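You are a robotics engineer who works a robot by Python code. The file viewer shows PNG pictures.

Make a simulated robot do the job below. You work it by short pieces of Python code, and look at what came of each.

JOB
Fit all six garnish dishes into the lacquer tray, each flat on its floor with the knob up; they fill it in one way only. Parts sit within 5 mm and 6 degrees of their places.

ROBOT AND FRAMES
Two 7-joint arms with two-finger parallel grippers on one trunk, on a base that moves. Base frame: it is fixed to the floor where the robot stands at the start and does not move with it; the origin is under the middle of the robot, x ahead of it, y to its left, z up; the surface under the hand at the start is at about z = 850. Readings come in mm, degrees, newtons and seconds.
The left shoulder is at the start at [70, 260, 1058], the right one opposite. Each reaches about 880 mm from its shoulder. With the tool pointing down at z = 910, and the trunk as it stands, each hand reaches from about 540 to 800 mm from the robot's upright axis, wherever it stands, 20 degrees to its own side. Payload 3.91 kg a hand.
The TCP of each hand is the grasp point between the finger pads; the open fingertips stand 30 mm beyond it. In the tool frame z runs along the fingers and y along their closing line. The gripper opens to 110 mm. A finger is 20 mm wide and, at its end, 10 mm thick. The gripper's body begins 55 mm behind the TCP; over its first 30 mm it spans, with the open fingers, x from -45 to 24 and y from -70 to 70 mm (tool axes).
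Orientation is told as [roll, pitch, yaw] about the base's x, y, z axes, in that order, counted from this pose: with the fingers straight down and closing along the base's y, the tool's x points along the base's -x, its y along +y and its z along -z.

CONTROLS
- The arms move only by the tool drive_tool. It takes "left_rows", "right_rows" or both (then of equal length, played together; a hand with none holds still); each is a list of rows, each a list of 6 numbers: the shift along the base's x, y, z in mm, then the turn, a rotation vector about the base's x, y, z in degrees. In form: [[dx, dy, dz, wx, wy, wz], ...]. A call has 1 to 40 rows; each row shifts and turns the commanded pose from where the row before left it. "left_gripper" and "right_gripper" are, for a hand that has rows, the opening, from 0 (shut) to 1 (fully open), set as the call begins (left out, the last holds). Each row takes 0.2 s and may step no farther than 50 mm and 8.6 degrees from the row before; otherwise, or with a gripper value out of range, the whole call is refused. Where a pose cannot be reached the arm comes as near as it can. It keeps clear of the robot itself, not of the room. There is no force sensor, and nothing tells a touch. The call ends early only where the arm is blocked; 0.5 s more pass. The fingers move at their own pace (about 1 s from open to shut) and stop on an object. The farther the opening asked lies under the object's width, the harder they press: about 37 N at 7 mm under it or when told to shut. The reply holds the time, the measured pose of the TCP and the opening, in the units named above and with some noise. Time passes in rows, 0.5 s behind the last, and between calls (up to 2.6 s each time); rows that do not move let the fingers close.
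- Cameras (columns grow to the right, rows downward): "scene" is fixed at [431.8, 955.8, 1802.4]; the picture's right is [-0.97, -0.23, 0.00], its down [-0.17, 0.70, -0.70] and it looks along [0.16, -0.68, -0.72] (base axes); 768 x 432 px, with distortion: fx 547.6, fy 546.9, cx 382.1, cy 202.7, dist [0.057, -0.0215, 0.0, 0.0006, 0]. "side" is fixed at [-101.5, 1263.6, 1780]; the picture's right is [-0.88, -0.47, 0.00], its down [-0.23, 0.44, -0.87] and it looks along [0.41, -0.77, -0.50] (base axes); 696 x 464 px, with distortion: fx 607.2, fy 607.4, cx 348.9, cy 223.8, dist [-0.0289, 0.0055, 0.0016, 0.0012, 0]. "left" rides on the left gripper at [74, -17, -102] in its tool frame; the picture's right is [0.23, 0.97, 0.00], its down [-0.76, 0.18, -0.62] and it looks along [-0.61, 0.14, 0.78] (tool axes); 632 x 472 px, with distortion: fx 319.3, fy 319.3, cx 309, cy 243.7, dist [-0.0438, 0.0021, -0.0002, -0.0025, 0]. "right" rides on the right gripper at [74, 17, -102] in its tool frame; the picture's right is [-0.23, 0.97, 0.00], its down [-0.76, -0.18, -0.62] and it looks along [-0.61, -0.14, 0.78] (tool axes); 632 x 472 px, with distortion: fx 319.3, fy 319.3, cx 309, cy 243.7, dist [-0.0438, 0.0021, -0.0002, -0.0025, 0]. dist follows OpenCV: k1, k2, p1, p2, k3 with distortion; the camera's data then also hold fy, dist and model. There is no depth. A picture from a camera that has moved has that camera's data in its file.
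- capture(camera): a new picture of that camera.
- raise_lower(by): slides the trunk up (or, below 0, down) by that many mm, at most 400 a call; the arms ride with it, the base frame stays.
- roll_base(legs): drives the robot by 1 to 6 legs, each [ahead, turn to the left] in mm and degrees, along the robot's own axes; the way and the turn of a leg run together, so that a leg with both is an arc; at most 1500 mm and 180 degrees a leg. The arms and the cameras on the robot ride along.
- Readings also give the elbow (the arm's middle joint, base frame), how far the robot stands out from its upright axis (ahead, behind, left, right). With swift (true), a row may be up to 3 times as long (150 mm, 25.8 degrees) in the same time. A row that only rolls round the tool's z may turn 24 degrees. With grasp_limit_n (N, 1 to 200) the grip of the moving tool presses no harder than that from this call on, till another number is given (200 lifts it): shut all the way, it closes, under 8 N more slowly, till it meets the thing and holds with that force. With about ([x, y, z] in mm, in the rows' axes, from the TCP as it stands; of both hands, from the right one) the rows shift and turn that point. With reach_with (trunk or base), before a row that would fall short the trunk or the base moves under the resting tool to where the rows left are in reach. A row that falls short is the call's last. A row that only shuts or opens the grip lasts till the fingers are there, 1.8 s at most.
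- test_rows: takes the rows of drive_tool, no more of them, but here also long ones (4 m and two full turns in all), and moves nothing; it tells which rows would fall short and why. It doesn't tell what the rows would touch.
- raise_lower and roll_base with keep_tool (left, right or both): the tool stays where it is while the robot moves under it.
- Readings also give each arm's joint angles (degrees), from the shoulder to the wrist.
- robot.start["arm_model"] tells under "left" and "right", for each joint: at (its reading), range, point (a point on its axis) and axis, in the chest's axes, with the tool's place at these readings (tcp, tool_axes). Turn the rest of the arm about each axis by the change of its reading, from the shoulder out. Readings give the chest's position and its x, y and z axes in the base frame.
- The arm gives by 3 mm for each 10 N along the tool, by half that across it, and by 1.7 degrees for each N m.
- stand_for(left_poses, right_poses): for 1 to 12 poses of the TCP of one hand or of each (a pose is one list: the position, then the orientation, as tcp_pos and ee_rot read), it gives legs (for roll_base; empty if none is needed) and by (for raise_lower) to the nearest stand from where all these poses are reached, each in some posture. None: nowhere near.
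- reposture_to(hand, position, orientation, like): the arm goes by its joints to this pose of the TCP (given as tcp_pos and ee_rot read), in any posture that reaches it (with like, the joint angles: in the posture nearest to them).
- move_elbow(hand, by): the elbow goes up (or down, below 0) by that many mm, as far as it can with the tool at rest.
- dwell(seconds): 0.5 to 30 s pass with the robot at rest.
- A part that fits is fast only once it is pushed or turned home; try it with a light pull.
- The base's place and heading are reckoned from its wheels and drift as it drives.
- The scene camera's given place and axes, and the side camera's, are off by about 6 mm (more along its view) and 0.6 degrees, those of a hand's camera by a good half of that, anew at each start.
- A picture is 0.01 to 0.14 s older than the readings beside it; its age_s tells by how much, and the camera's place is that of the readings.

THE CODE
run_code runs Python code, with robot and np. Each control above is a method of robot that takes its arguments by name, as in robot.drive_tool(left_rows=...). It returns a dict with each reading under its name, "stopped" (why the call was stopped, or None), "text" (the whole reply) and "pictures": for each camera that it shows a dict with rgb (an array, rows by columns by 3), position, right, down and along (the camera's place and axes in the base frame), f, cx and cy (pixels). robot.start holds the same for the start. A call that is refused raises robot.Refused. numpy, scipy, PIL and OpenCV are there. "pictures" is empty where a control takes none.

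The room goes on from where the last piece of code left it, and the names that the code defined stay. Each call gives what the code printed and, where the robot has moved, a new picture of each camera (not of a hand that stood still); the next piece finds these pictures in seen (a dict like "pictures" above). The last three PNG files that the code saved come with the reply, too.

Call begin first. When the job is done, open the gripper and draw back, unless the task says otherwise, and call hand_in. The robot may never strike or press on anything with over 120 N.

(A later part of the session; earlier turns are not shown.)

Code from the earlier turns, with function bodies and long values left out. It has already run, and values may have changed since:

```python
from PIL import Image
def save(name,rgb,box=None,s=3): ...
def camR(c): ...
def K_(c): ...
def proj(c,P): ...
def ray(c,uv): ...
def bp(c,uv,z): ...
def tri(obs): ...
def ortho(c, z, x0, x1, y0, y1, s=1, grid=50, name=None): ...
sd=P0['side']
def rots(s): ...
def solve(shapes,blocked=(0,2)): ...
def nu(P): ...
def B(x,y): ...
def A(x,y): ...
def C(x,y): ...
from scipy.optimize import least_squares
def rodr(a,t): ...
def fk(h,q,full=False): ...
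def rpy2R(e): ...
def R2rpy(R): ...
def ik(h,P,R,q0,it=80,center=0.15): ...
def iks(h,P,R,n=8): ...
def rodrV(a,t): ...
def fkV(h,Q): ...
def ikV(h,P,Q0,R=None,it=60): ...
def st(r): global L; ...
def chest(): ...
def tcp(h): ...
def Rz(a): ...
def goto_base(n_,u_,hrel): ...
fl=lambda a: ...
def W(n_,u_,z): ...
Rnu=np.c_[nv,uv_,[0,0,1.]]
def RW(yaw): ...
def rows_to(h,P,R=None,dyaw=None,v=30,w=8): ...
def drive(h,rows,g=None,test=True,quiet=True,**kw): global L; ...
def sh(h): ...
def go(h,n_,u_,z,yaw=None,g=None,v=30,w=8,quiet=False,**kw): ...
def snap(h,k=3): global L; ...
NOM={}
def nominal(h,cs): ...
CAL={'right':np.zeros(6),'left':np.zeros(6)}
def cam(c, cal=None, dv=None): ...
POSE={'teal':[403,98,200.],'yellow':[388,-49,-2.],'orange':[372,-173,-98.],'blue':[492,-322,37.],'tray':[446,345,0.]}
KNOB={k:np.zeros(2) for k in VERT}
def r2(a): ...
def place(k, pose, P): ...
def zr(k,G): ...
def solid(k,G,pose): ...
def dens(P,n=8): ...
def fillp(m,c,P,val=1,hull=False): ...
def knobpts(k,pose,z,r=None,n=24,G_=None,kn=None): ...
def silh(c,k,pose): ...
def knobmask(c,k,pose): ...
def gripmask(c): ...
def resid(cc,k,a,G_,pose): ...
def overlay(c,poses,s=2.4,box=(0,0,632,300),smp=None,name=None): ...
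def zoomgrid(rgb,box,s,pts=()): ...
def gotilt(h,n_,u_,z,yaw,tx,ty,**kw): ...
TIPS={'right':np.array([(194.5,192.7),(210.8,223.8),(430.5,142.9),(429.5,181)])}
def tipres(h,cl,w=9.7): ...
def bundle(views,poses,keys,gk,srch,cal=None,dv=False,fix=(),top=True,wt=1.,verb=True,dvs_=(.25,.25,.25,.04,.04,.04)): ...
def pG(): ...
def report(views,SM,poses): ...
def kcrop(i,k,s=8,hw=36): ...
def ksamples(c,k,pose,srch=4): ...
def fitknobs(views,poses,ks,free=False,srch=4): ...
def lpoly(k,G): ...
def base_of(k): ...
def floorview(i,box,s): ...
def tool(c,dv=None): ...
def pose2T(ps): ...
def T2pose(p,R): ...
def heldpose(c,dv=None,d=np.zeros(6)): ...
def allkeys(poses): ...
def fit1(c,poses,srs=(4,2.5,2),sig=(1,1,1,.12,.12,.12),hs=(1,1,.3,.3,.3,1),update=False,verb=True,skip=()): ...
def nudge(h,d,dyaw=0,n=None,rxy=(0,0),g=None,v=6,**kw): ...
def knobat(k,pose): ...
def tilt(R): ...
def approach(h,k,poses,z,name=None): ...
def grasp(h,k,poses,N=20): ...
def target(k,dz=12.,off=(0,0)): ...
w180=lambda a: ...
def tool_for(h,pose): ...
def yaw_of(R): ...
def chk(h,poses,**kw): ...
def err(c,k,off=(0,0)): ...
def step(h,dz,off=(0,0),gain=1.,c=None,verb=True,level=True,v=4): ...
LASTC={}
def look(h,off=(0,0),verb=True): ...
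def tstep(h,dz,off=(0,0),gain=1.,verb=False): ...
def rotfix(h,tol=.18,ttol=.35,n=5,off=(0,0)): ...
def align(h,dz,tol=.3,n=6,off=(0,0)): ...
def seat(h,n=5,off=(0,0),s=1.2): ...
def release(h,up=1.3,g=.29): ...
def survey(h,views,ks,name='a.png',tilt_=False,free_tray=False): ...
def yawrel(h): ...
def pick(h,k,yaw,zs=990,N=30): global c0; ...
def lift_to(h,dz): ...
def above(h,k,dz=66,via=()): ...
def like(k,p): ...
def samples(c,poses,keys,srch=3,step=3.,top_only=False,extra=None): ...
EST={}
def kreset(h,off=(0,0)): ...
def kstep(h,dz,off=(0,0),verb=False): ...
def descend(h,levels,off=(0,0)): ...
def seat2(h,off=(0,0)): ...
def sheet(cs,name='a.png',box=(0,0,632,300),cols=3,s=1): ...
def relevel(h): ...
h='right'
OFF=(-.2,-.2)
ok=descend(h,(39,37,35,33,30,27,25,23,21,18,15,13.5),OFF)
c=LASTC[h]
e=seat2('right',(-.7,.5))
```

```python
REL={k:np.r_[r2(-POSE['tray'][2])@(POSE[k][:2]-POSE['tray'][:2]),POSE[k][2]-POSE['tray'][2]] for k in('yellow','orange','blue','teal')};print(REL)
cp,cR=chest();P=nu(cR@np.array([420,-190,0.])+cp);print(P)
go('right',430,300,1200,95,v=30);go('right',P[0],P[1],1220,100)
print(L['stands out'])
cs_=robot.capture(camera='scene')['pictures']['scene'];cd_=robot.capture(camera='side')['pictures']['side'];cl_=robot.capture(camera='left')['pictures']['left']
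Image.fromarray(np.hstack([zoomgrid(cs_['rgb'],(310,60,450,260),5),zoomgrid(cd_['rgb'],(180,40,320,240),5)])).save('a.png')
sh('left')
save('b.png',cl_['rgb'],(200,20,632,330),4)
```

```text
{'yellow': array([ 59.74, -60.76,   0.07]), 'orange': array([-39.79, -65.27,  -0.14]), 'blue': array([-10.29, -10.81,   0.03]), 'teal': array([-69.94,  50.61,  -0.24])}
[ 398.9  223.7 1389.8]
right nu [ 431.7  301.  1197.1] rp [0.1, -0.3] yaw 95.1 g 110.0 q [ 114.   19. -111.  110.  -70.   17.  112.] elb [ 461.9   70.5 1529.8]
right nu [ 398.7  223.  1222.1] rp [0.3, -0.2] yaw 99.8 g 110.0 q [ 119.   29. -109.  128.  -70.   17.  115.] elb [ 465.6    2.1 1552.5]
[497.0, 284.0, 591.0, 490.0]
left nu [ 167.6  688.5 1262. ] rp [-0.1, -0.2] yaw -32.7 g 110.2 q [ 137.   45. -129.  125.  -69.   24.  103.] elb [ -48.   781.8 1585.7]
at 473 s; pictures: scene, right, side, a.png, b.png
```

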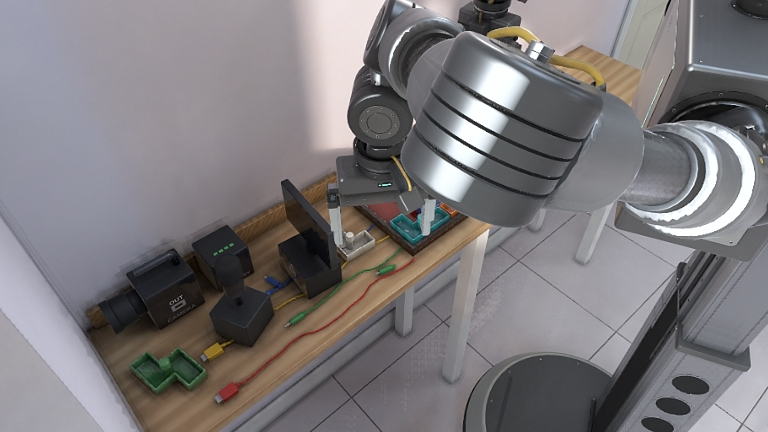

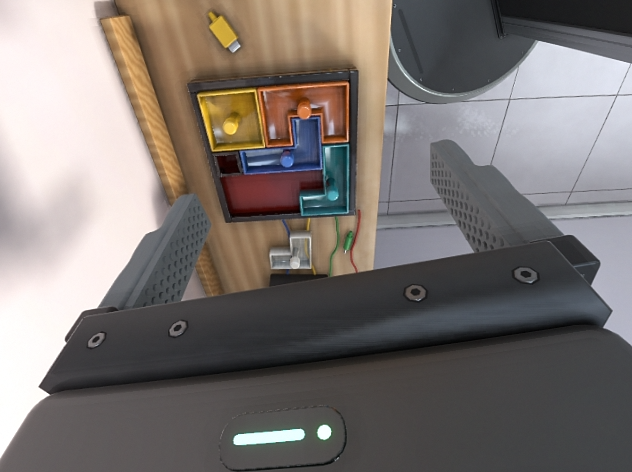

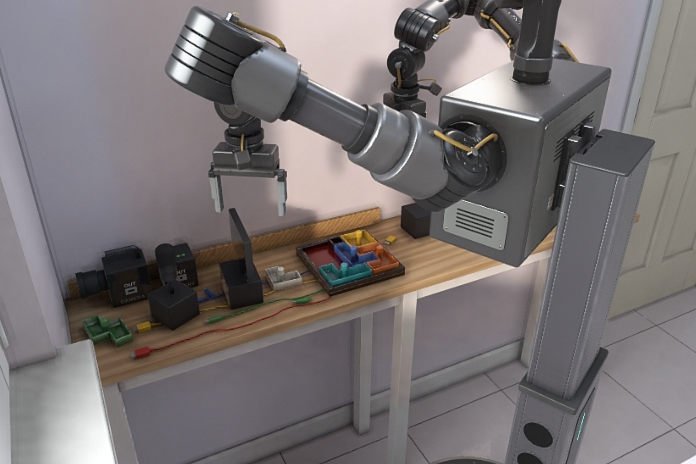

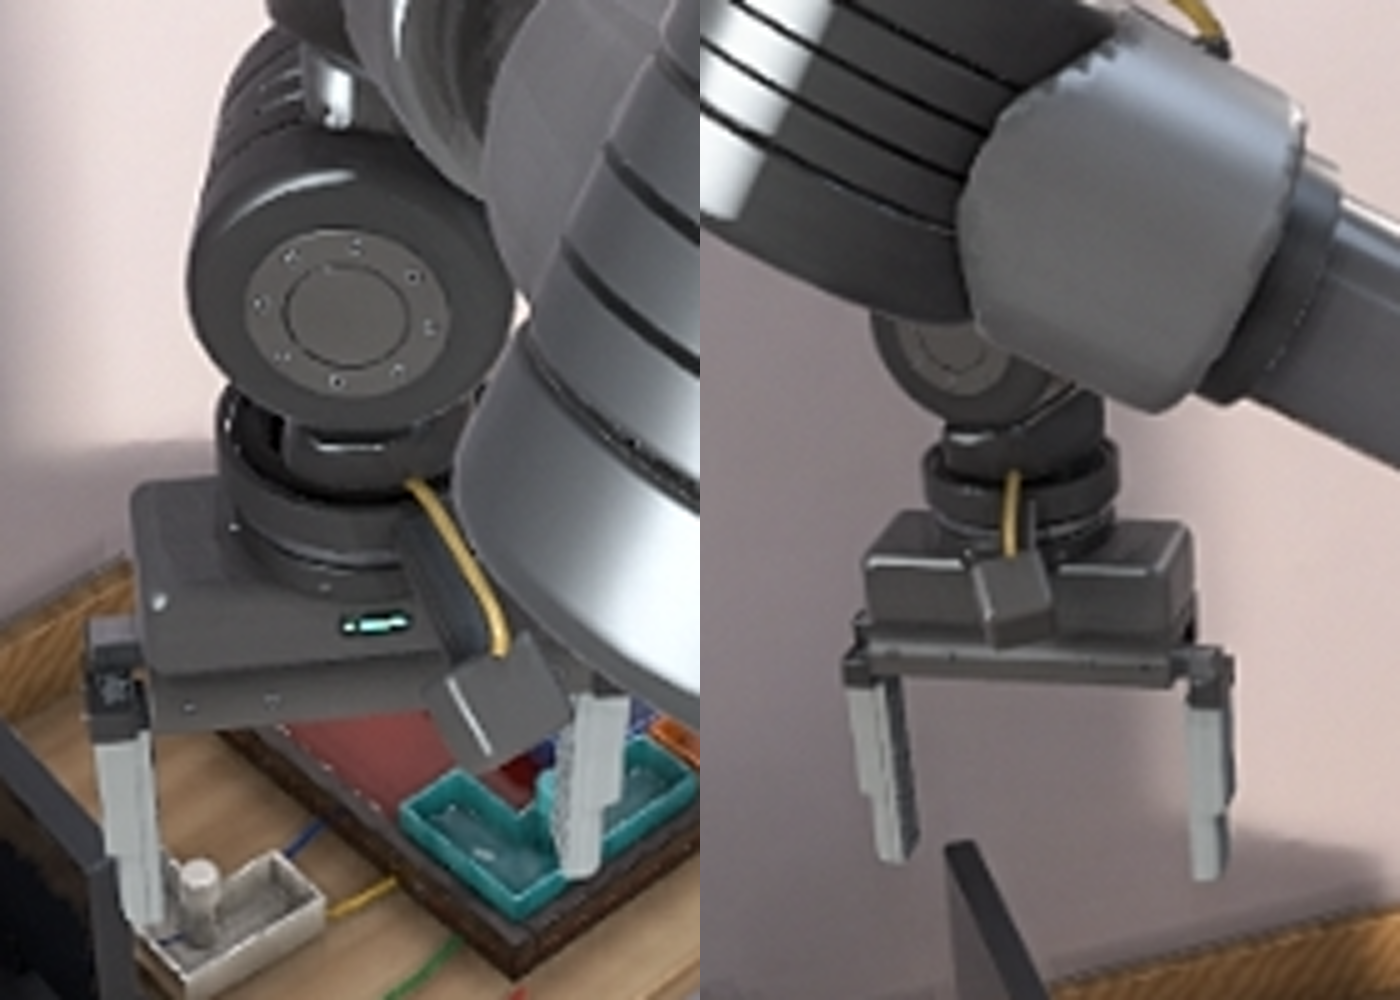

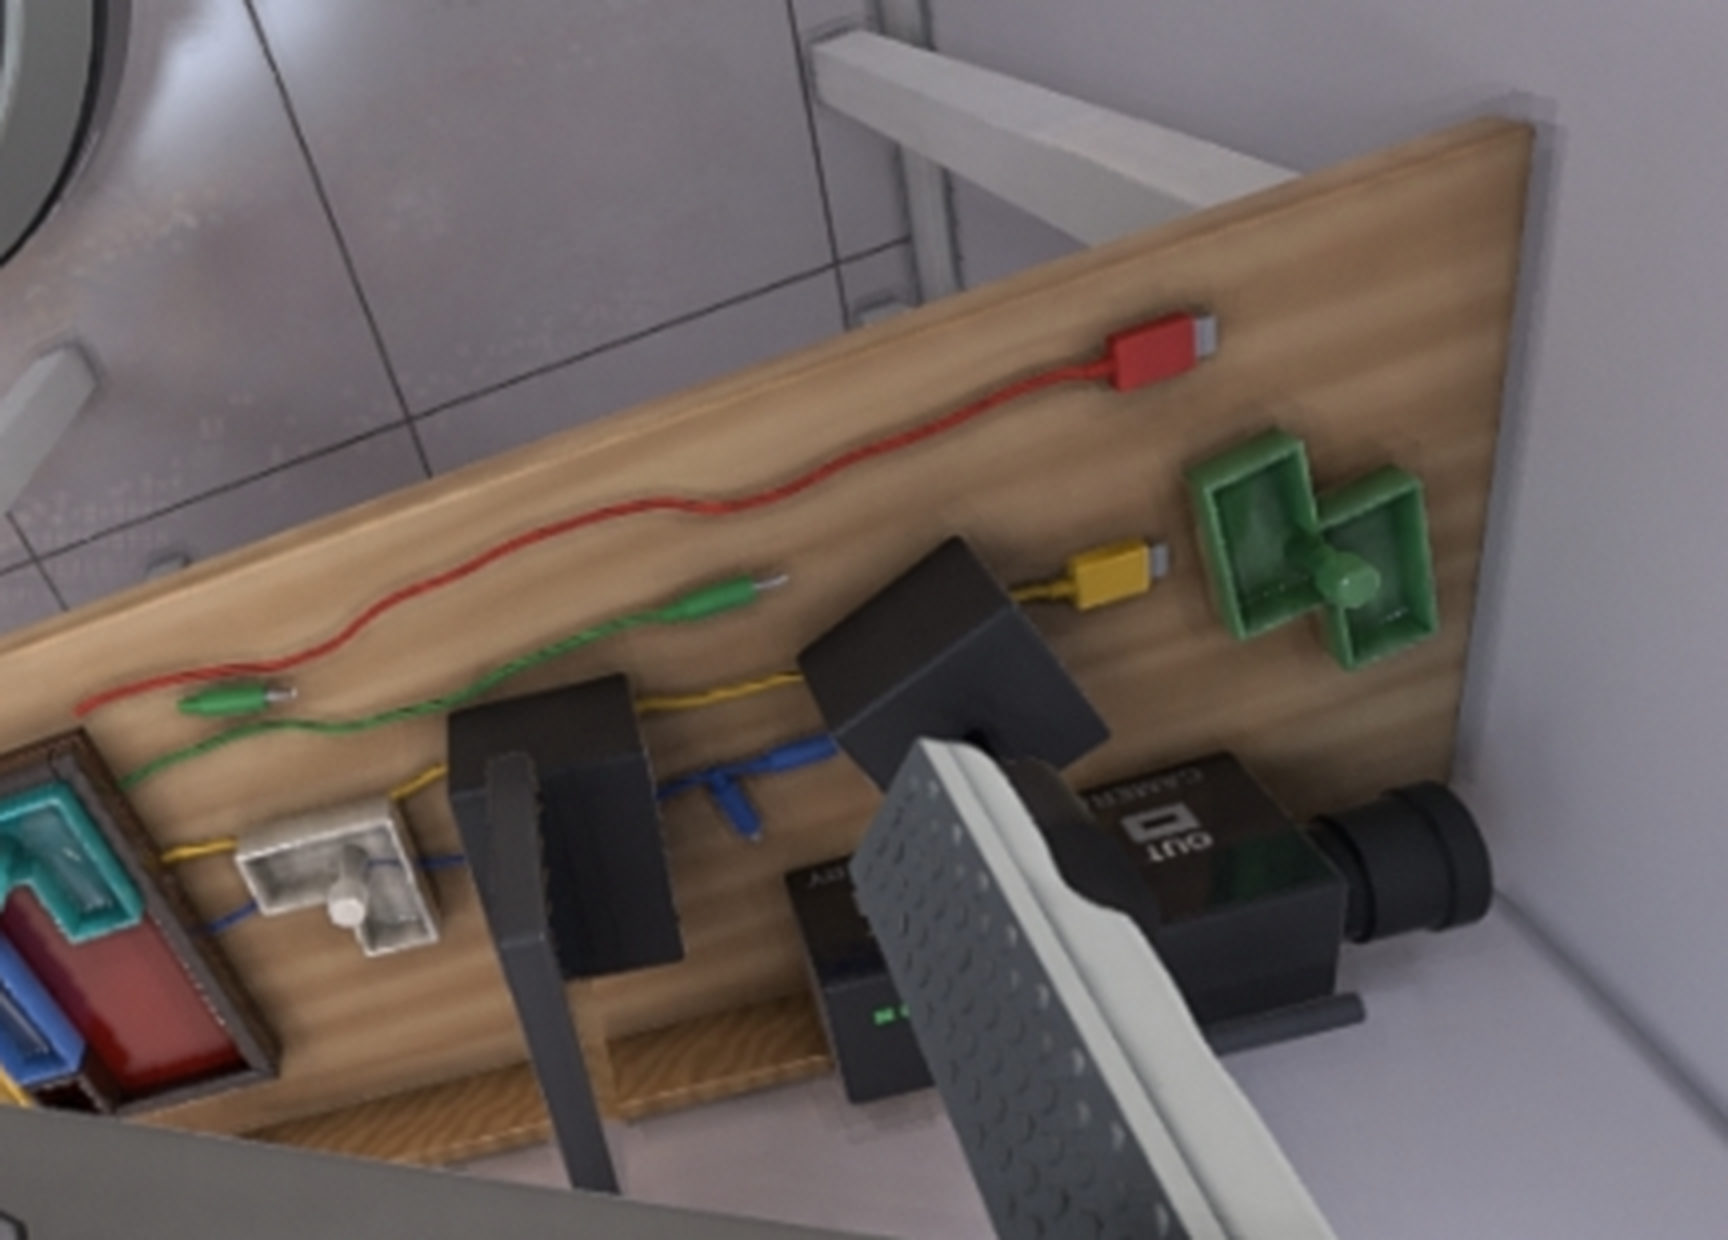

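```python
cl=snap('left',3);nominal('left',[cl]);print(NOM['left'])
def nucam(c):
    d=dict(c);d['position']=Rnu.T@c['position']
    for a in('right','down','along'): d[a]=Rnu.T@c[a]
    return d
old=dict(cl);old['p']=np.array([437.0,96.4,1533.1]);old['R']=rpy2R([-.1,.1,-7.9])
for q in[(594,216),(600,228),(607,235)]: print('sill',tri([(nucam(sd),(92,340)),(cam(old),q)]))
cc=cam(cl);print('table corner',bp(cc,(200+1530/4,20+128/4),850),bp(cc,(200+1452/4,20+770/4),850),'green',bp(cc,(200+1348/4,20+580/4),896),'white',bp(cc,(200+346/4,20+908/4),896))
print('cam dev',bp(cc,(200+1228/4,20+755/4),850),tri([(cc,(200+1340/4,20+880/4)),(nucam(sd),C(170,297))]))
print('monitor',tri([(cc,(200+500/4,20+940/4)),(nucam(sd),C(600,213))]),bp(cc,(200+450/4,20+715/4),850))
for n_b,u_b,hd in[(-55,330,-5),(-55,370,-8),(-55,330,5),(-55,300,0)]:
    print('stand',n_b,u_b,hd);Rb=Rz(hd);pb=np.array([n_b,u_b,1390.])
    for nm,P,yw in[('green',(424,991,906),-270),('greenhi',(400,980,1130),-270),('mid',(390,700,1130),-270),('white',(446,549,906),-270),('gplace',(446,406,918),-290),('wplace',(512,400,918),-90)]:
        Pc=(Rb.T@(np.array(P)-pb))[None];Q,mg,pts=ikV('left',Pc,np.array([[85,50,-115,90,-55,0,0.]]));
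        y0=yaw_of(Rb@fkV('left',Q)[1][0]);j7=Q[0,6]+(yw-(-((-y0)%360)))
        print('  ',nm,Q[0,:6].round(),'j7 %.0f'%j7,'margin %.0f'%mg[0],'elbow',(Rb@pts[0,3]+pb).round(),'j5',(Rb@pts[0,4]+pb).round())
```

```text
(array([  72.4 ,  -15.83, -102.13]), array([[ 0.23,  0.97, -0.  ],
       [-0.76,  0.18, -0.62],
       [-0.61,  0.14,  0.78]]))
sill (array([ 121.36, 1004.82, 1074.02]), [array([2.9, 2.1]), array([0.5, 2.8])])
sill (array([ 122.56, 1012.72, 1087.26]), [array([-3.5, -2.8]), array([-0.6, -3.5])])
sill (array([ 118.52, 1016.97, 1099.16]), [array([-7.3, -6.1]), array([-1.3, -7.4])])
table corner [[ 283.23 1069.29  850.  ]] [[ 578.37 1075.76  850.  ]] green [[420.38 988.93 896.  ]] white [[443.38 546.12 896.  ]]
cam dev [[531.4  966.44 850.  ]] (array([501.33, 950.12, 980.85]), [array([1.6, 1.3]), array([0.9, 1. ])])
monitor (array([ 351.82,  643.66, 1057.75]), [array([-1.3,  0. ]), array([-0.7,  0.1])]) [[386.39 618.42 850.  ]]
stand -55 330 -5
   green [  66.   62. -109.   46.  -52.   18.] j7 -182 margin 32 elbow [ 247.  886. 1298.] j5 [ 425.  968. 1170.]
   greenhi [ 122.   77. -132.   76.  -81.    9.] j7 -179 margin 3 elbow [ 170.  937. 1428.] j5 [ 400.  968. 1397.]
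   mid [ 118.   60. -129.  124.  -71.    4.] j7 -115 margin 13 elbow [ 259.  881. 1471.] j5 [ 386.  698. 1397.]
   white [  77.   32. -116.   93.  -57.  -13.] j7 -115 margin 27 elbow [ 375.  732. 1300.] j5 [ 461.  556. 1172.]
   gplace [  80.   12. -118.   86.  -59.   -8.] j7 -120 margin 25 elbow [ 407.  601. 1307.] j5 [ 457.  408. 1185.]
   wplace [  79.    7. -117.   68.  -59.    0.] j7 68 margin 25 elbow [ 407.  573. 1304.] j5 [ 512.  400. 1185.]
stand -55 370 -8
   green [  65.   69. -106.   61.  -51.   10.] j7 -175 margin 33 elbow [ 240.  938. 1313.] j5 [ 423.  978. 1172.]
   greenhi [ 127.   84. -132.   86.  -84.    4.] j7 -171 margin -1 elbow [ 165.  979. 1412.] j5 [ 399.  975. 1397.]
   mid [ 118.   59. -128.  129.  -70.    2.] j7 -107 margin 14 elbow [ 292.  899. 1474.] j5 [ 387.  699. 1397.]
   white [  77.   31. -117.   95.  -58.  -14.] j7 -109 margin 26 elbow [ 398.  740. 1299.] j5 [ 464.  555. 1171.]
   gplace [  79.   10. -118.   85.  -59.   -8.] j7 -116 margin 25 elbow [ 421.  604. 1307.] j5 [ 457.  407. 1185.]
   wplace [  79.    6. -117.   67.  -60.    0.] j7 72 margin 24 elbow [ 418.  580. 1303.] j5 [ 512.  400. 1185.]
stand -55 330 5
   green [  71.   42. -121.   30.  -52.   28.] j7 -183 margin 26 elbow [ 249.  851. 1277.] j5 [ 426.  955. 1165.]
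   greenhi [ 111.   59. -130.   69.  -73.   18.] j7 -176 margin 11 elbow [ 173.  924. 1449.] j5 [ 398.  957. 1394.]
   mid [ 113.   44. -126.  114.  -66.    7.] j7 -118 margin 18 elbow [ 244.  862. 1487.] j5 [ 381.  695. 1397.]
   white [  78.   18. -117.   81.  -58.   -7.] j7 -121 margin 26 elbow [ 340.  715. 1298.] j5 [ 454.  554. 1173.]
   gplace [  78.   -1. -117.   72.  -61.   -3.] j7 -129 margin 22 elbow [ 361.  591. 1300.] j5 [ 450.  408. 1185.]
   wplace [  76.   -9. -117.   47.  -62.    6.] j7 56 margin 14 elbow [ 354.  541. 1289.] j5 [ 505.  395. 1185.]
stand -55 300 0
   green [  68.   48. -125.   26.  -47.   35.] j7 -183 margin 22 elbow [ 262.  824. 1272.] j5 [ 426.  947. 1160.]
   greenhi [ 113.   67. -131.   65.  -76.   16.] j7 -183 margin 8 elbow [ 179.  899. 1439.] j5 [ 401.  958. 1394.]
   mid [ 116.   56. -128.  117.  -69.    6.] j7 -122 margin 15 elbow [ 234.  858. 1475.] j5 [ 384.  696. 1397.]
   white [  77.   29. -116.   88.  -57.  -10.] j7 -121 margin 27 elbow [ 348.  718. 1301.] j5 [ 458.  556. 1172.]
   gplace [  79.    9. -118.   83.  -59.   -7.] j7 -126 margin 25 elbow [ 384.  596. 1307.] j5 [ 455.  409. 1185.]
   wplace [  79.    4. -117.   63.  -60.    2.] j7 62 margin 24 elbow [ 384.  559. 1301.] j5 [ 510.  399. 1185.]
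at 474 s; pictures: scene, side
```

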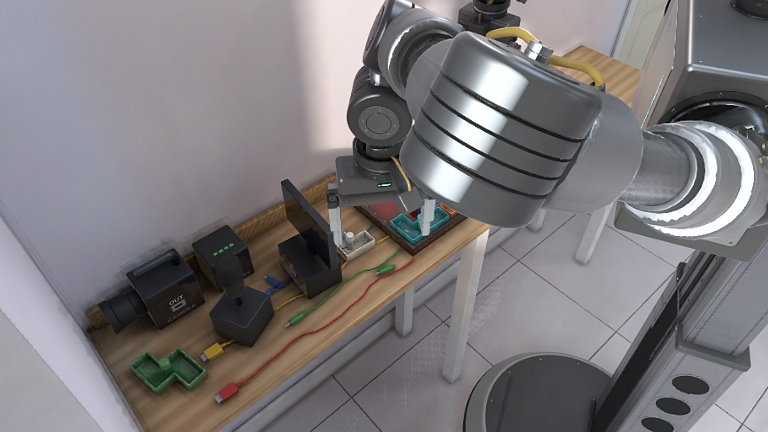

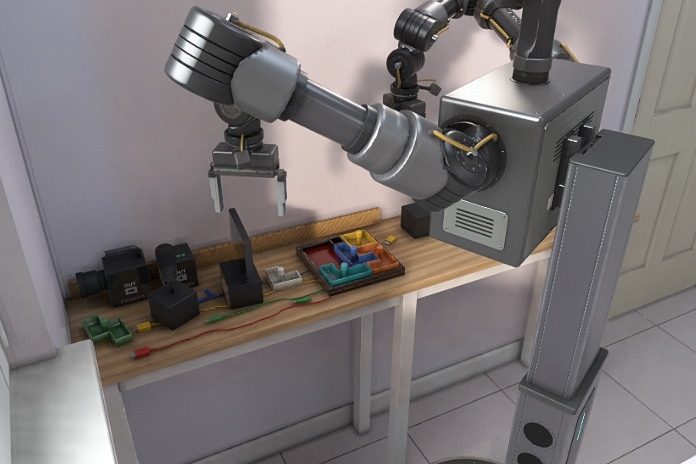

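```python
go('left',253,547,1230,-60)
print(L['stands out'])
r=robot.raise_lower(by=20);st(r)
r=robot.roll_base(legs=[[0,-97.]]);st(r);print(nu(np.r_[L['robot x, y, heading'][:2],0]),L['robot x, y, heading'][2]+35.2,L['stands out'])
assert not r['stopped']
r=robot.roll_base(legs=[[-140.,0]]);st(r);print(nu(np.r_[L['robot x, y, heading'][:2],0]),L['robot x, y, heading'][2]+35.2)
```

```text
left nu [ 252.8  547.3 1229.3] rp [0.2, -0.1] yaw -60.0 g 110.2 q [ 126.   22. -119.  123.  -60.   20.  100.] elb [  94.1  704.1 1593.2]
[511.0, 284.0, 452.0, 489.0]
t 477.8 stopped None base [58.8, 199.3, -8.0] chest [64.5, 197.0, 1411.7]
  left [523.4, 302.5, 1249.6] [0.1, 0.0, -95.2] 110.2 [126.0, 22.1, -119.9, 123.0, -59.6, 19.8, 100.3] [482.3, 522.9, 1610.3]
  right [455.3, -47.4, 1241.1] [0.4, -0.1, 64.6] 110.0 [119.5, 28.8, -110.2, 128.3, -69.7, 17.1, 115.4] [379.4, -268.4, 1572.2]
t 482.4 stopped None base [63.3, 198.4, -104.3] chest [64.3, 196.7, 1411.7]
  left [116.1, -270.2, 1249.6] [0.2, -0.2, 168.5] 110.2 [126.0, 22.0, -119.8, 123.0, -59.6, 19.8, 100.4] [339.3, -254.9, 1616.3]
  right [-222.5, -162.6, 1241.5] [0.0, 0.1, -31.6] 110.0 [119.6, 28.5, -110.2, 128.3, -69.9, 17.1, 115.7] [-429.8, -65.2, 1574.3]
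[-62.6 198.6   0. ] -69.1 [511.0, 284.0, 451.0, 487.0]
t 484.4 stopped None base [94.3, 332.2, -104.1] chest [96.1, 329.5, 1411.6]
  left [149.1, -136.3, 1248.2] [0.1, -0.2, 168.6] 110.2 [126.0, 22.0, -119.8, 123.0, -59.6, 19.7, 100.4] [372.7, -118.1, 1610.9]
  right [-189.6, -30.9, 1241.8] [0.0, 0.1, -31.5] 110.0 [119.6, 28.5, -110.2, 128.3, -69.9, 17.1, 115.7] [-398.8, 67.1, 1574.0]
[-114.4  325.8    0. ] -68.89999999999999
at 484 s; pictures: scene, right, left, side
```

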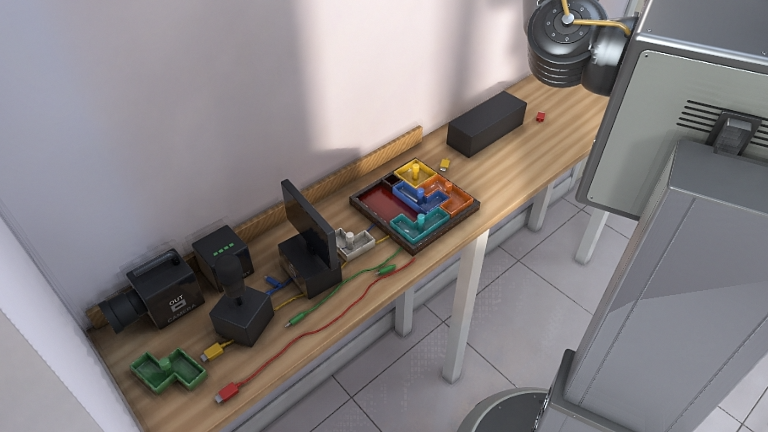

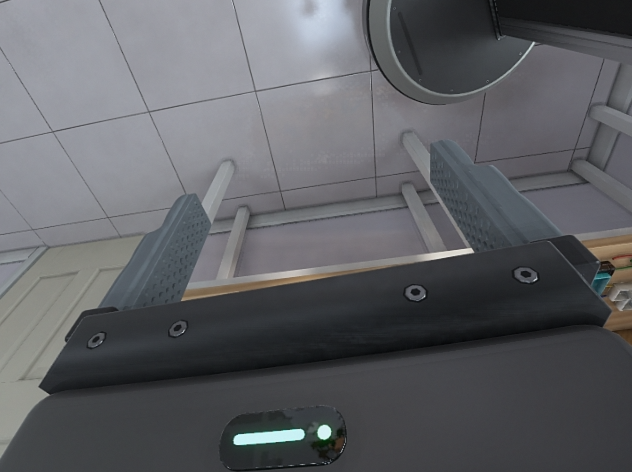

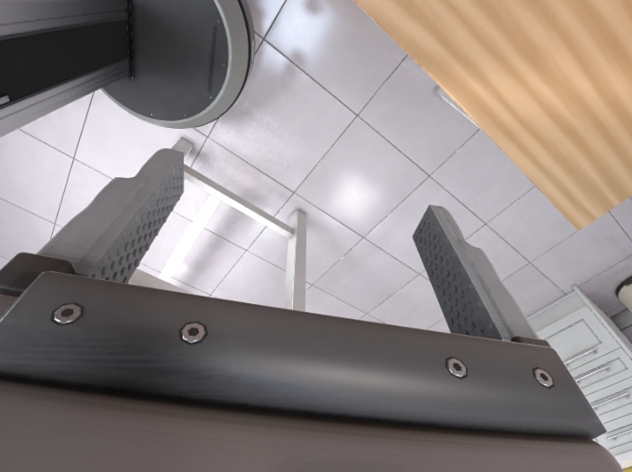

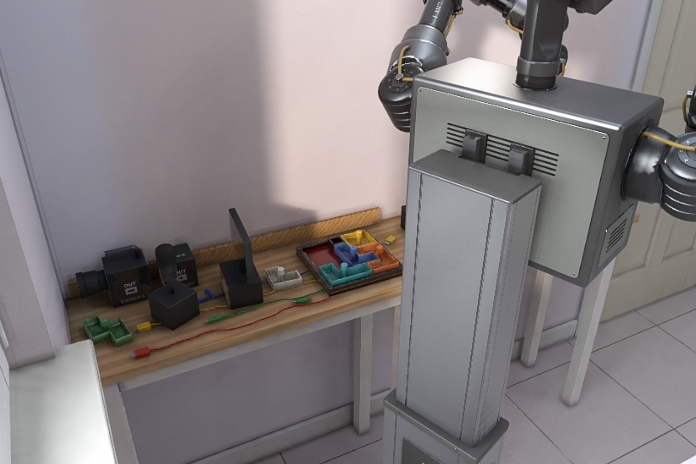

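```python
r=robot.roll_base(legs=[[0,66.],[60.,0]]);st(r);print(nu(np.r_[L['robot x, y, heading'][:2],0]),L['robot x, y, heading'][2]+35.2)
assert not r['stopped']
sh('left');sh('right')
```

```text
t 489.0 stopped None base [146.1, 294.8, -37.1] chest [152.8, 288.4, 1412.4]
  left [603.7, 154.1, 1244.9] [-0.3, -0.1, -124.4] 110.2 [125.8, 22.0, -119.7, 122.9, -59.7, 19.8, 100.3] [671.2, 370.5, 1610.6]
  right [373.3, -114.3, 1239.0] [0.5, 0.4, 35.3] 110.0 [119.5, 28.4, -110.2, 128.1, -70.0, 17.1, 115.6] [196.2, -261.6, 1575.1]
[-50.5 325.1   0. ] -1.8999999999999986
left nu [ 404.5  473.9 1244.9] rp [-0.3, -0.1] yaw -89.2 g 110.2 q [ 126.   22. -120.  123.  -60.   20.  100.] elb [ 334.9  689.7 1610.6]
right nu [ 370.9  121.8 1239. ] rp [0.5, 0.4] yaw 70.5 g 110.0 q [ 120.   28. -110.  128.  -70.   17.  116.] elb [ 311.1 -100.7 1575.1]
at 489 s; pictures: scene, right, left, side
```

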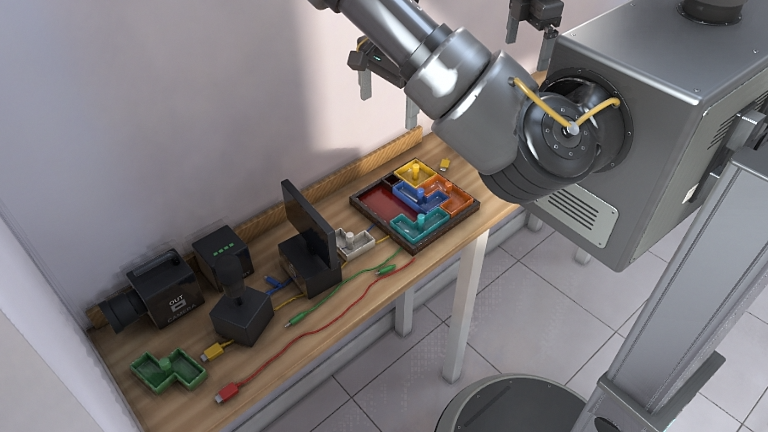

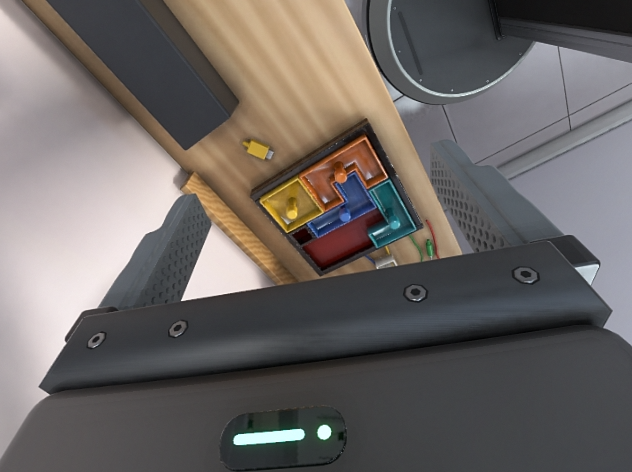

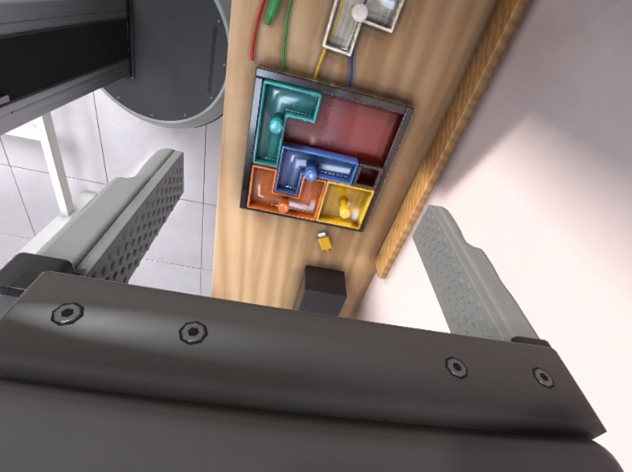

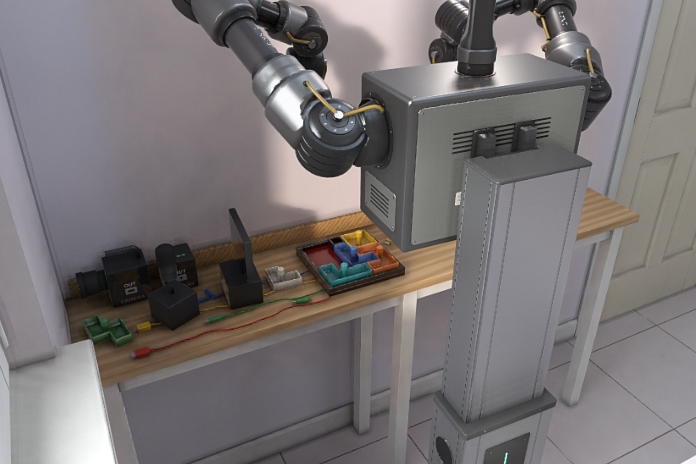

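```python
cr=snap('right',2)
Pc_=[bp(cam(cr),q,873.5)[0] for q in[(252,196),(365,124),(424,226),(321,276)]];print(np.round(Pc_,1),np.mean(Pc_,0))
go('right',350,-50,1230,70)
VL=[]
for a in [(420,430,1060,-90),(440,400,1000,-90),(420,400,1050,-30),(400,380,1020,10),(470,400,1060,-140),(480,380,1050,-185),(450,370,1040,-230),(440,370,1040,-275),(440,440,1020,-275)]:
    try:
        go('left',*a,g=1.);VL.append(snap('left',2))
    except RuntimeError as e: print(a,e)
nominal('left',VL);print(NOM['left'])
sheet(VL)
```

```text
[[550.5 237.2 873.5]
 [334.6 231.  873.5]
 [324.8 454.3 873.5]
 [549.2 461.2 873.5]] [439.79 345.93 873.5 ]
right nu [ 354.4  -48.5 1229.4] rp [0.3, 0.1] yaw 70.2 g 110.0 q [ 126.   53. -123.  127.  -75.   15.   88.] elb [ 212.7 -229.5 1545.8]
left nu [ 419.9  430.8 1061.4] rp [0.0, -0.1] yaw -89.8 g 110.2 q [ 102.   11. -128.  108.  -53.    1.   95.] elb [ 401.6  619.4 1465.8]
left nu [438.6 398.8 998.7] rp [-0.2, 0.0] yaw -90.2 g 110.2 q [  91.    6. -125.   94.  -55.   -1.   88.] elb [ 406.8  588.8 1400.5]
left nu [ 419.7  400.5 1049.8] rp [-0.5, -0.2] yaw -29.8 g 110.2 q [  92.   11. -114.  102.  -66.   -3.  152.] elb [ 405.3  613.9 1412.9]
(400, 380, 1020, 10) left hand would fall short: row 4, 5 (row 4: joint 5, 7 at its end (1 is at the shoulder); short by 9.0 mm and 8.0 degrees; another posture of the arm reaches the last pose; with reach_with the robot looks for a place from which the rows are in reach)
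left nu [ 470.5  400.1 1058.9] rp [0.4, 0.1] yaw -140.1 g 110.2 q [ 100.    6. -127.   94.  -54.    8.   38.] elb [ 404.   590.  1455.2]
left nu [ 479.2  379.4 1050.4] rp [-0.3, 0.2] yaw -185.1 g 110.2 q [  98.    3. -128.   88.  -53.    9.   -7.] elb [ 405.   563.  1449.2]
left nu [ 450.4  370.  1041.4] rp [0.2, -0.1] yaw -229.9 g 110.2 q [  97.    2. -127.   93.  -53.    6.  -48.] elb [ 406.9  559.6 1446.1]
left nu [ 439.1  369.2 1037. ] rp [0.1, -0.1] yaw -275.4 g 110.2 q [  98.    2. -128.   95.  -52.    5.  -91.] elb [ 405.3  552.1 1443.9]
left nu [ 440.4  442.4 1020.5] rp [0.2, 0.0] yaw -275.1 g 110.2 q [  95.   13. -126.  100.  -54.   -1.  -98.] elb [ 402.8  628.  1421.4]
(array([  73.88,  -17.77, -101.81]), array([[ 0.23,  0.97, -0.  ],
       [-0.76,  0.18, -0.62],
       [-0.61,  0.14,  0.78]]))
at 516 s; pictures: scene, right, left, side, a.png
```

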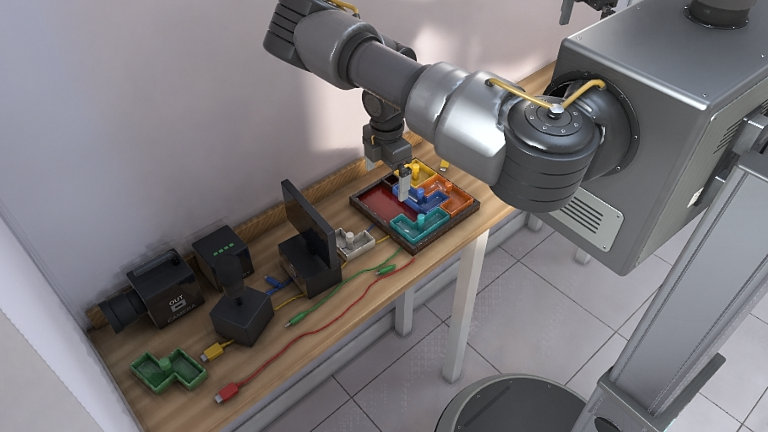

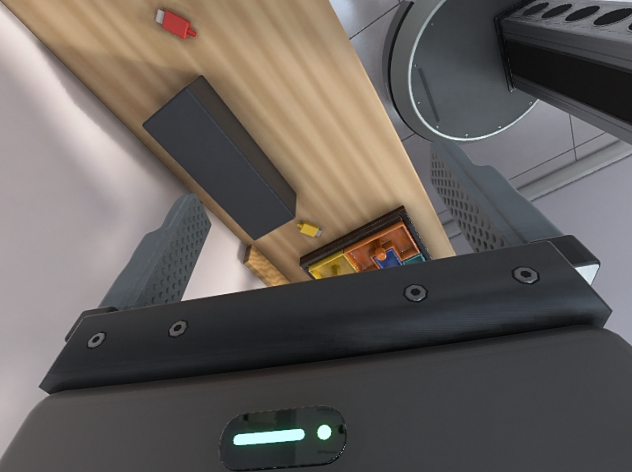

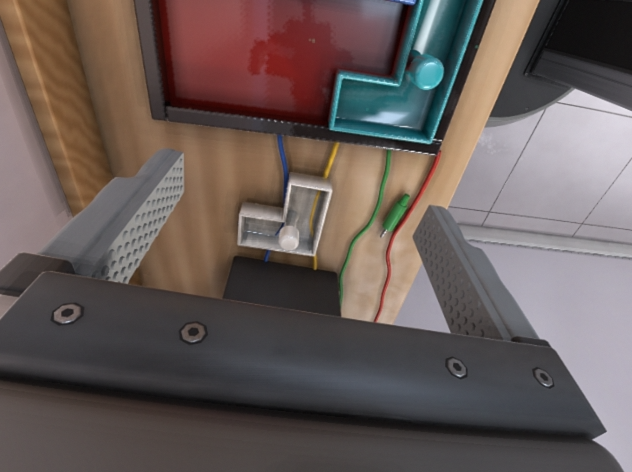

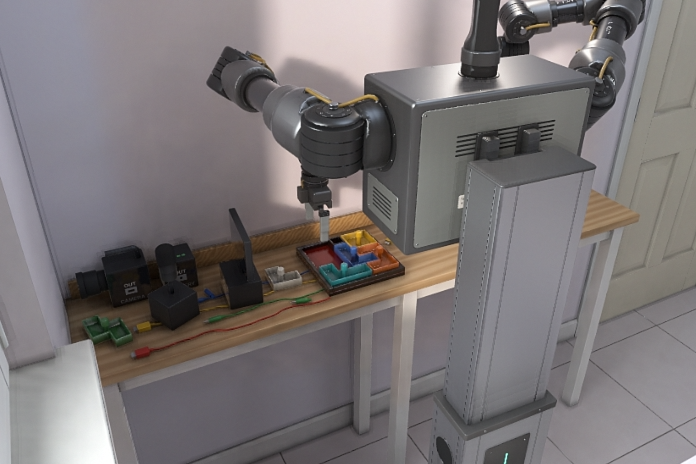

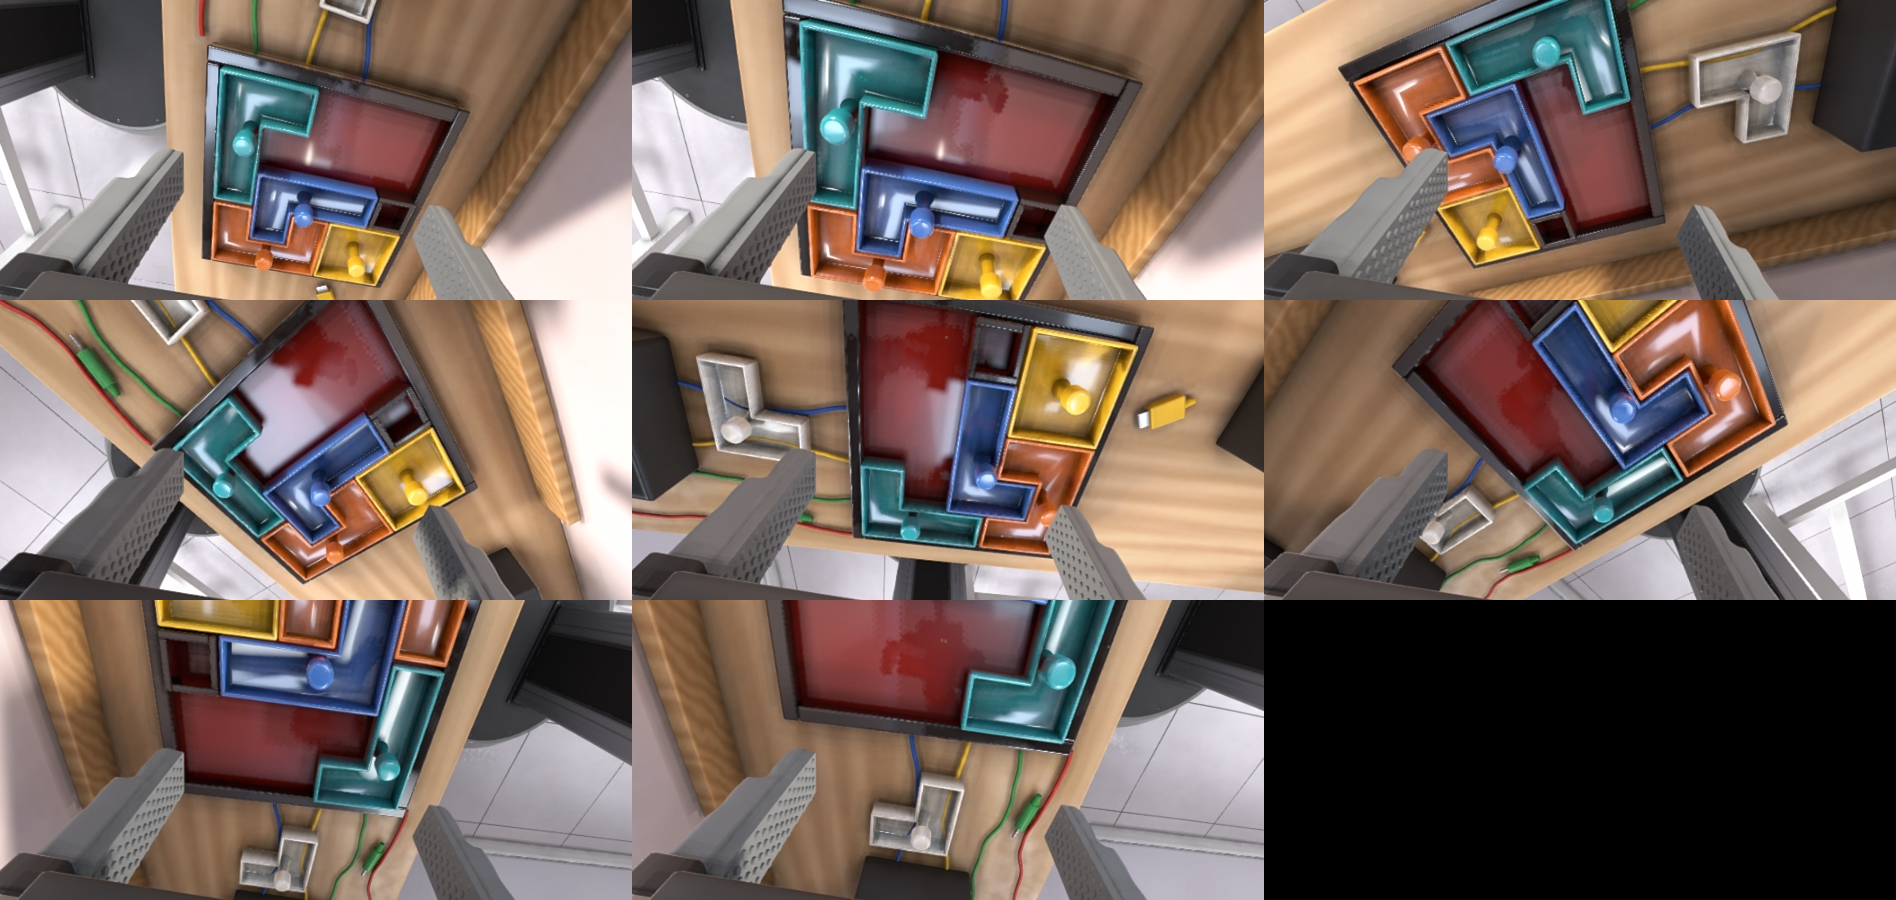

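```python
NOM['left']=(np.array([74,-17.36,-101.85]),NOM['left'][1])
def setgroup(t):
    POSE['tray']=np.array(t,float)
    for k,v in REL.items(): POSE[k]=np.r_[r2(t[2])@v[:2]+t[:2],t[2]+v[2],12.2]
obs=[(0,(1,1),(468,112)),(0,(-1,-1),(202,259)),(0,(1,-1),(378,287)),(2,(-1,-1),(1340-1264,68)),(2,(1,1),(1665-1264,221)),(3,(-1,-1),(303,583-300)),(3,(1,-1),(476,487-300)),(4,(1,-1),(1153-632,328-300)),(5,(1,1),(1393-1264,366-300)),(5,(-1,-1),(1786-1264,422-300)),(7,(1,1),(783-632,718-600)),(7,(-1,1),(1073-632,753-600))]
def f(x):
    o=[proj(cam(VL[i],x[:6]),place('tray',x[6:],[[s[0]*112.1,s[1]*112.1,873.5]]))[0]-q for i,s,q in obs]
    return np.r_[np.ravel(o),x[:6]/[4,4,4,.5,.5,.5]]
r=least_squares(f,np.r_[np.zeros(6),439.8,345.9,1.6],loss='soft_l1');print(r.x,r.fun[:-6].round(1))
CAL['left']=r.x[:6].copy();setgroup(r.x[6:])
print('white knob',tri([(cam(VL[2]),(1765-1264,90)),(cam(VL[4]),(735-632,130)),(cam(VL[7]),(920-632,238))]))
for sr in(3,2,2):
    SM=bundle(VL,POSE,allkeys(POSE),[],sr,'left',dv=True,dvs_=(.6,.6,.6,.03,.03,.03));print(CAL['left'],POSE['tray'])
    for k in REL: POSE[k][3]=12.2
for k in REL: e=POSE[k]-target(k)[:4];print(k,e)
report(VL,SM,POSE)
ortho(cam(VL[2],dv=VL[2]['dv']),872,380,530,470,620,5,10,'a.png')
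mean=np.median([v['rgb'] for v in VL],0).astype(np.uint8);TIPS_=TIPS;TIPS={'left':np.zeros((4,2))};uvt=tipres('left',CAL['left']);TIPS=TIPS_;print(uvt)
Image.fromarray(np.hstack([zoomgrid(VL[4]['rgb'],(145,135,215,215),8,uvt),zoomgrid(VL[7]['rgb'],(395,185,465,265),8,uvt)])).save('b.png')
```

```text
[ -1.39  -0.61   3.12  -0.    -0.08   0.07 447.08 344.37   0.85] [-0.  -0.5 -0.7 -1.1  1.1 -0.4 -1.5  0.4 -0.2  0.4  0.9  0.5  1.5  0.2 -0.1 -0.1  0.2  0.  -0.3  0.6  1.9 -0.5 -3.6  0.1]
white knob (array([444.46, 545.78, 890.23]), [array([0.6, 0.5]), array([ 0.7, -0.5]), array([0.8, 0.3])])
n 3049 median|e| 0.14 px rms 0.62
[-1.57  1.04  5.33  0.01  0.2   0.1 ] [446.88 345.11   0.63]
n 3032 median|e| 0.14 px rms 0.43
[-1.52  1.08  5.35  0.01  0.21  0.11] [446.89 345.12   0.64]
n 3025 median|e| 0.14 px rms 0.43
[-1.51  1.08  5.35  0.02  0.21  0.11] [446.89 345.12   0.64]
yellow [ 0.02 -1.01  0.19  0.2 ]
orange [ 0.47 -1.31 -0.01  0.2 ]
blue [-0.01 -1.    0.05  0.2 ]
teal [ 0.15  0.61 -0.15  0.2 ]
0  tray[0.1, 0.1] trayin[-0.1] yellow[-0.0, -0.1] yellow_in[-0.1, -0.1] orange[-1.6, -0.1] orange_in[0.4, -0.3, 0.4, -0.2] blue[] blue_in[-0.0] teal[-0.2, 0.6, -1.2] teal_in[0.0, -0.0] [-0.61  0.27  0.21  0.    0.    0.  ]
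1  tray[-0.0, -0.3] trayin[0.2] yellow[-0.1] yellow_in[-0.2, -0.0] orange[-0.1] orange_in[0.5, -0.3, 0.4, -0.3] blue[] blue_in[0.1, -0.1] teal[0.0, -0.4, -0.1, -0.1] teal_in[0.0, -0.2, -0.5] [-0.49 -0.33 -0.12 -0.01 -0.   -0.02]
2  tray[-0.1, 0.0, 0.1, -0.1] yellow[-0.0, -0.2] yellow_in[0.1, -0.1] orange[-0.0] orange_in[0.5, 0.0, 0.2] blue_in[-0.3, -0.2] teal[-0.2, -0.2, -0.3, 0.5, -1.4] teal_in[-0.1] [ 0.19  0.54 -0.1  -0.    0.01  0.01]
3  tray[0.2, 0.1] trayin[-0.0] yellow[-0.2, -0.2] yellow_in[0.1] orange[-0.2, -0.2] orange_in[-0.3, -1.0, -0.1, -0.1, -0.3] blue[] blue_in[-0.2, -0.1, -0.0] teal[-0.2, -0.4] teal_in[-0.2, 0.1, 0.8] [ 0.55 -0.62 -0.17 -0.   -0.01  0.  ]
4  tray[0.1, -0.0, 0.1, -0.0] trayin[0.6] yellow[-0.1] yellow_in[-0.2, -0.1] orange[-0.0, -0.1] orange_in[0.5, 0.2, 0.1, -0.0, -0.0] blue[] blue_in[-0.1, -0.0, -0.0] teal[-0.4, -0.3] teal_in[-0.3, 0.0, -0.2] [ 0.09 -0.15 -0.15 -0.    0.    0.01]
5  tray[0.0, -0.3, 0.0, -0.2] cup[1.1] yellow_in[-0.1] orange[-0.1, -0.1] orange_in[0.5, 0.2, 0.1, -0.0, -0.0] blue[-0.1] blue_in[-0.2, 0.1, -0.4] teal[-0.4, -0.4] teal_in[-0.1, -0.3, -0.0, -0.3] [ 0.06  0.24 -0.92 -0.    0.   -0.01]
6  tray[0.0, -0.0, 0.0] cup[0.6] yellow[-0.3] yellow_in[-0.2] orange[-0.0] orange_in[0.4] blue[-0.1] blue_in[-0.0, 0.2] teal[-0.1, -0.3] teal_in[-0.1, -1.0, -0.2, -0.3] [ 0.4   0.6   0.64  0.   -0.   -0.  ]
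7  tray[0.1, 0.1, -0.0] teal[-0.2, -0.4] teal_in[-0.3, -0.0, -0.2] [-0.2  -0.56  0.49 -0.    0.    0.  ]
[[185.03 152.37]
 [185.23 192.33]
 [428.73 204.42]
 [411.37 236.77]]
at 516 s; pictures: a.png, b.png
```

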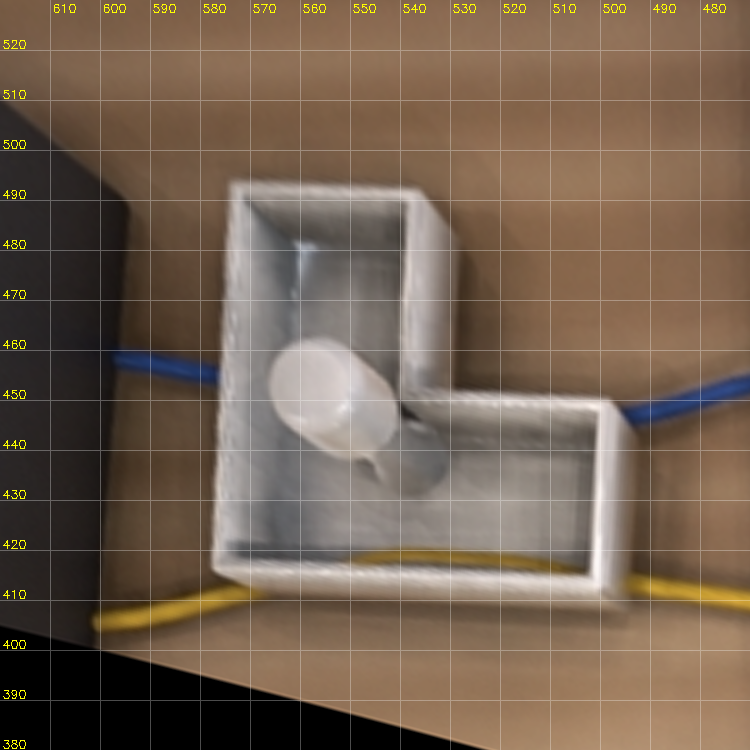

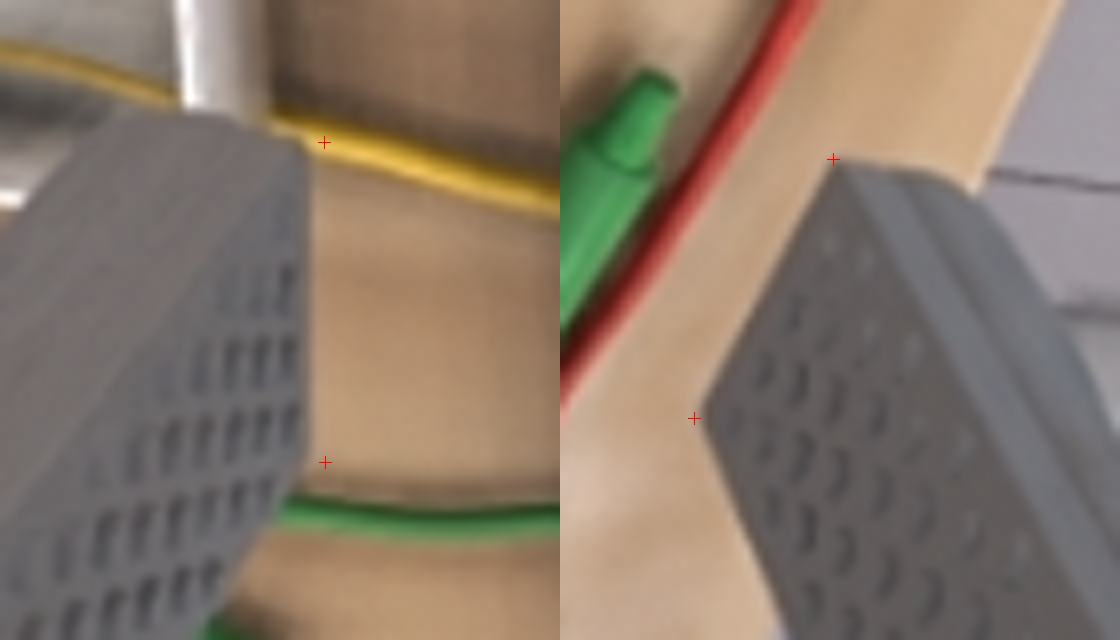

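```python
POSE['white']=np.array([446.3,544.5,178.,0,0,0])
for sr in(4,2.5,2): SM=bundle(VL,POSE,allkeys(POSE),[],sr,dv=True,fix=list(REL)+['tray'],dvs_=(.6,.6,.6,.03,.03,.03))
print(POSE['white']);POSE['white']=POSE['white'][:3].copy()
SM=bundle(VL,POSE,allkeys(POSE),[],2,dv=True,fix=list(REL)+['tray'],dvs_=(.6,.6,.6,.03,.03,.03));print(POSE['white'])
KNOB['white']=np.array([1.5,-1.5]);fitknobs(VL,POSE,['white'],False,4);fitknobs(VL,POSE,['white'],False,2);print(knobat('white',POSE['white']))
Image.fromarray(np.hstack([overlay(VL[2],POSE,4,(400,10,560,160),SM[2]),overlay(VL[4],POSE,4,(40,30,200,180),SM[4]),overlay(VL[7],POSE,4,(210,140,370,290),SM[7])])).save('a.png')
go('left',400,450,1125,-250)
go('left',380,760,1125,-250)
VG=[snap('left',2)]
go('left',380,900,1125,-245)
VG.append(snap('left',2))
sheet(VG,'b.png',cols=2,s=1.5)
```

```text
n 3516 median|e| 0.16 px rms 0.83
n 3461 median|e| 0.15 px rms 0.58
n 3395 median|e| 0.15 px rms 0.43
[446.45 543.35 177.38   0.32  -0.04  -0.31]
n 3397 median|e| 0.15 px rms 0.43
[446.42 543.48 177.33]
5 0.18 [ 2.23 -2.06]
5 0.18 [ 2.26 -2.01]
[444.26 545.6  888.33]
left nu [ 402.2  447.8 1125.5] rp [-0.2, 0.1] yaw -249.6 g 110.2 q [ 105.   18. -117.  117.  -64.    3.  -62.] elb [ 389.1  659.3 1493.2]
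left nu [ 376.4  763.5 1125.3] rp [0.2, -0.1] yaw -250.3 g 110.2 q [ 114.   66. -127.  117.  -72.    2. -110.] elb [ 209.2  910.9 1464.8]
left nu [ 382.   897.8 1125.3] rp [0.2, 0.1] yaw -245.1 g 110.2 q [ 115.   75. -128.   95.  -76.    5. -134.] elb [ 156.   938.7 1446. ]
at 524 s; pictures: scene, left, side, a.png, b.png
```

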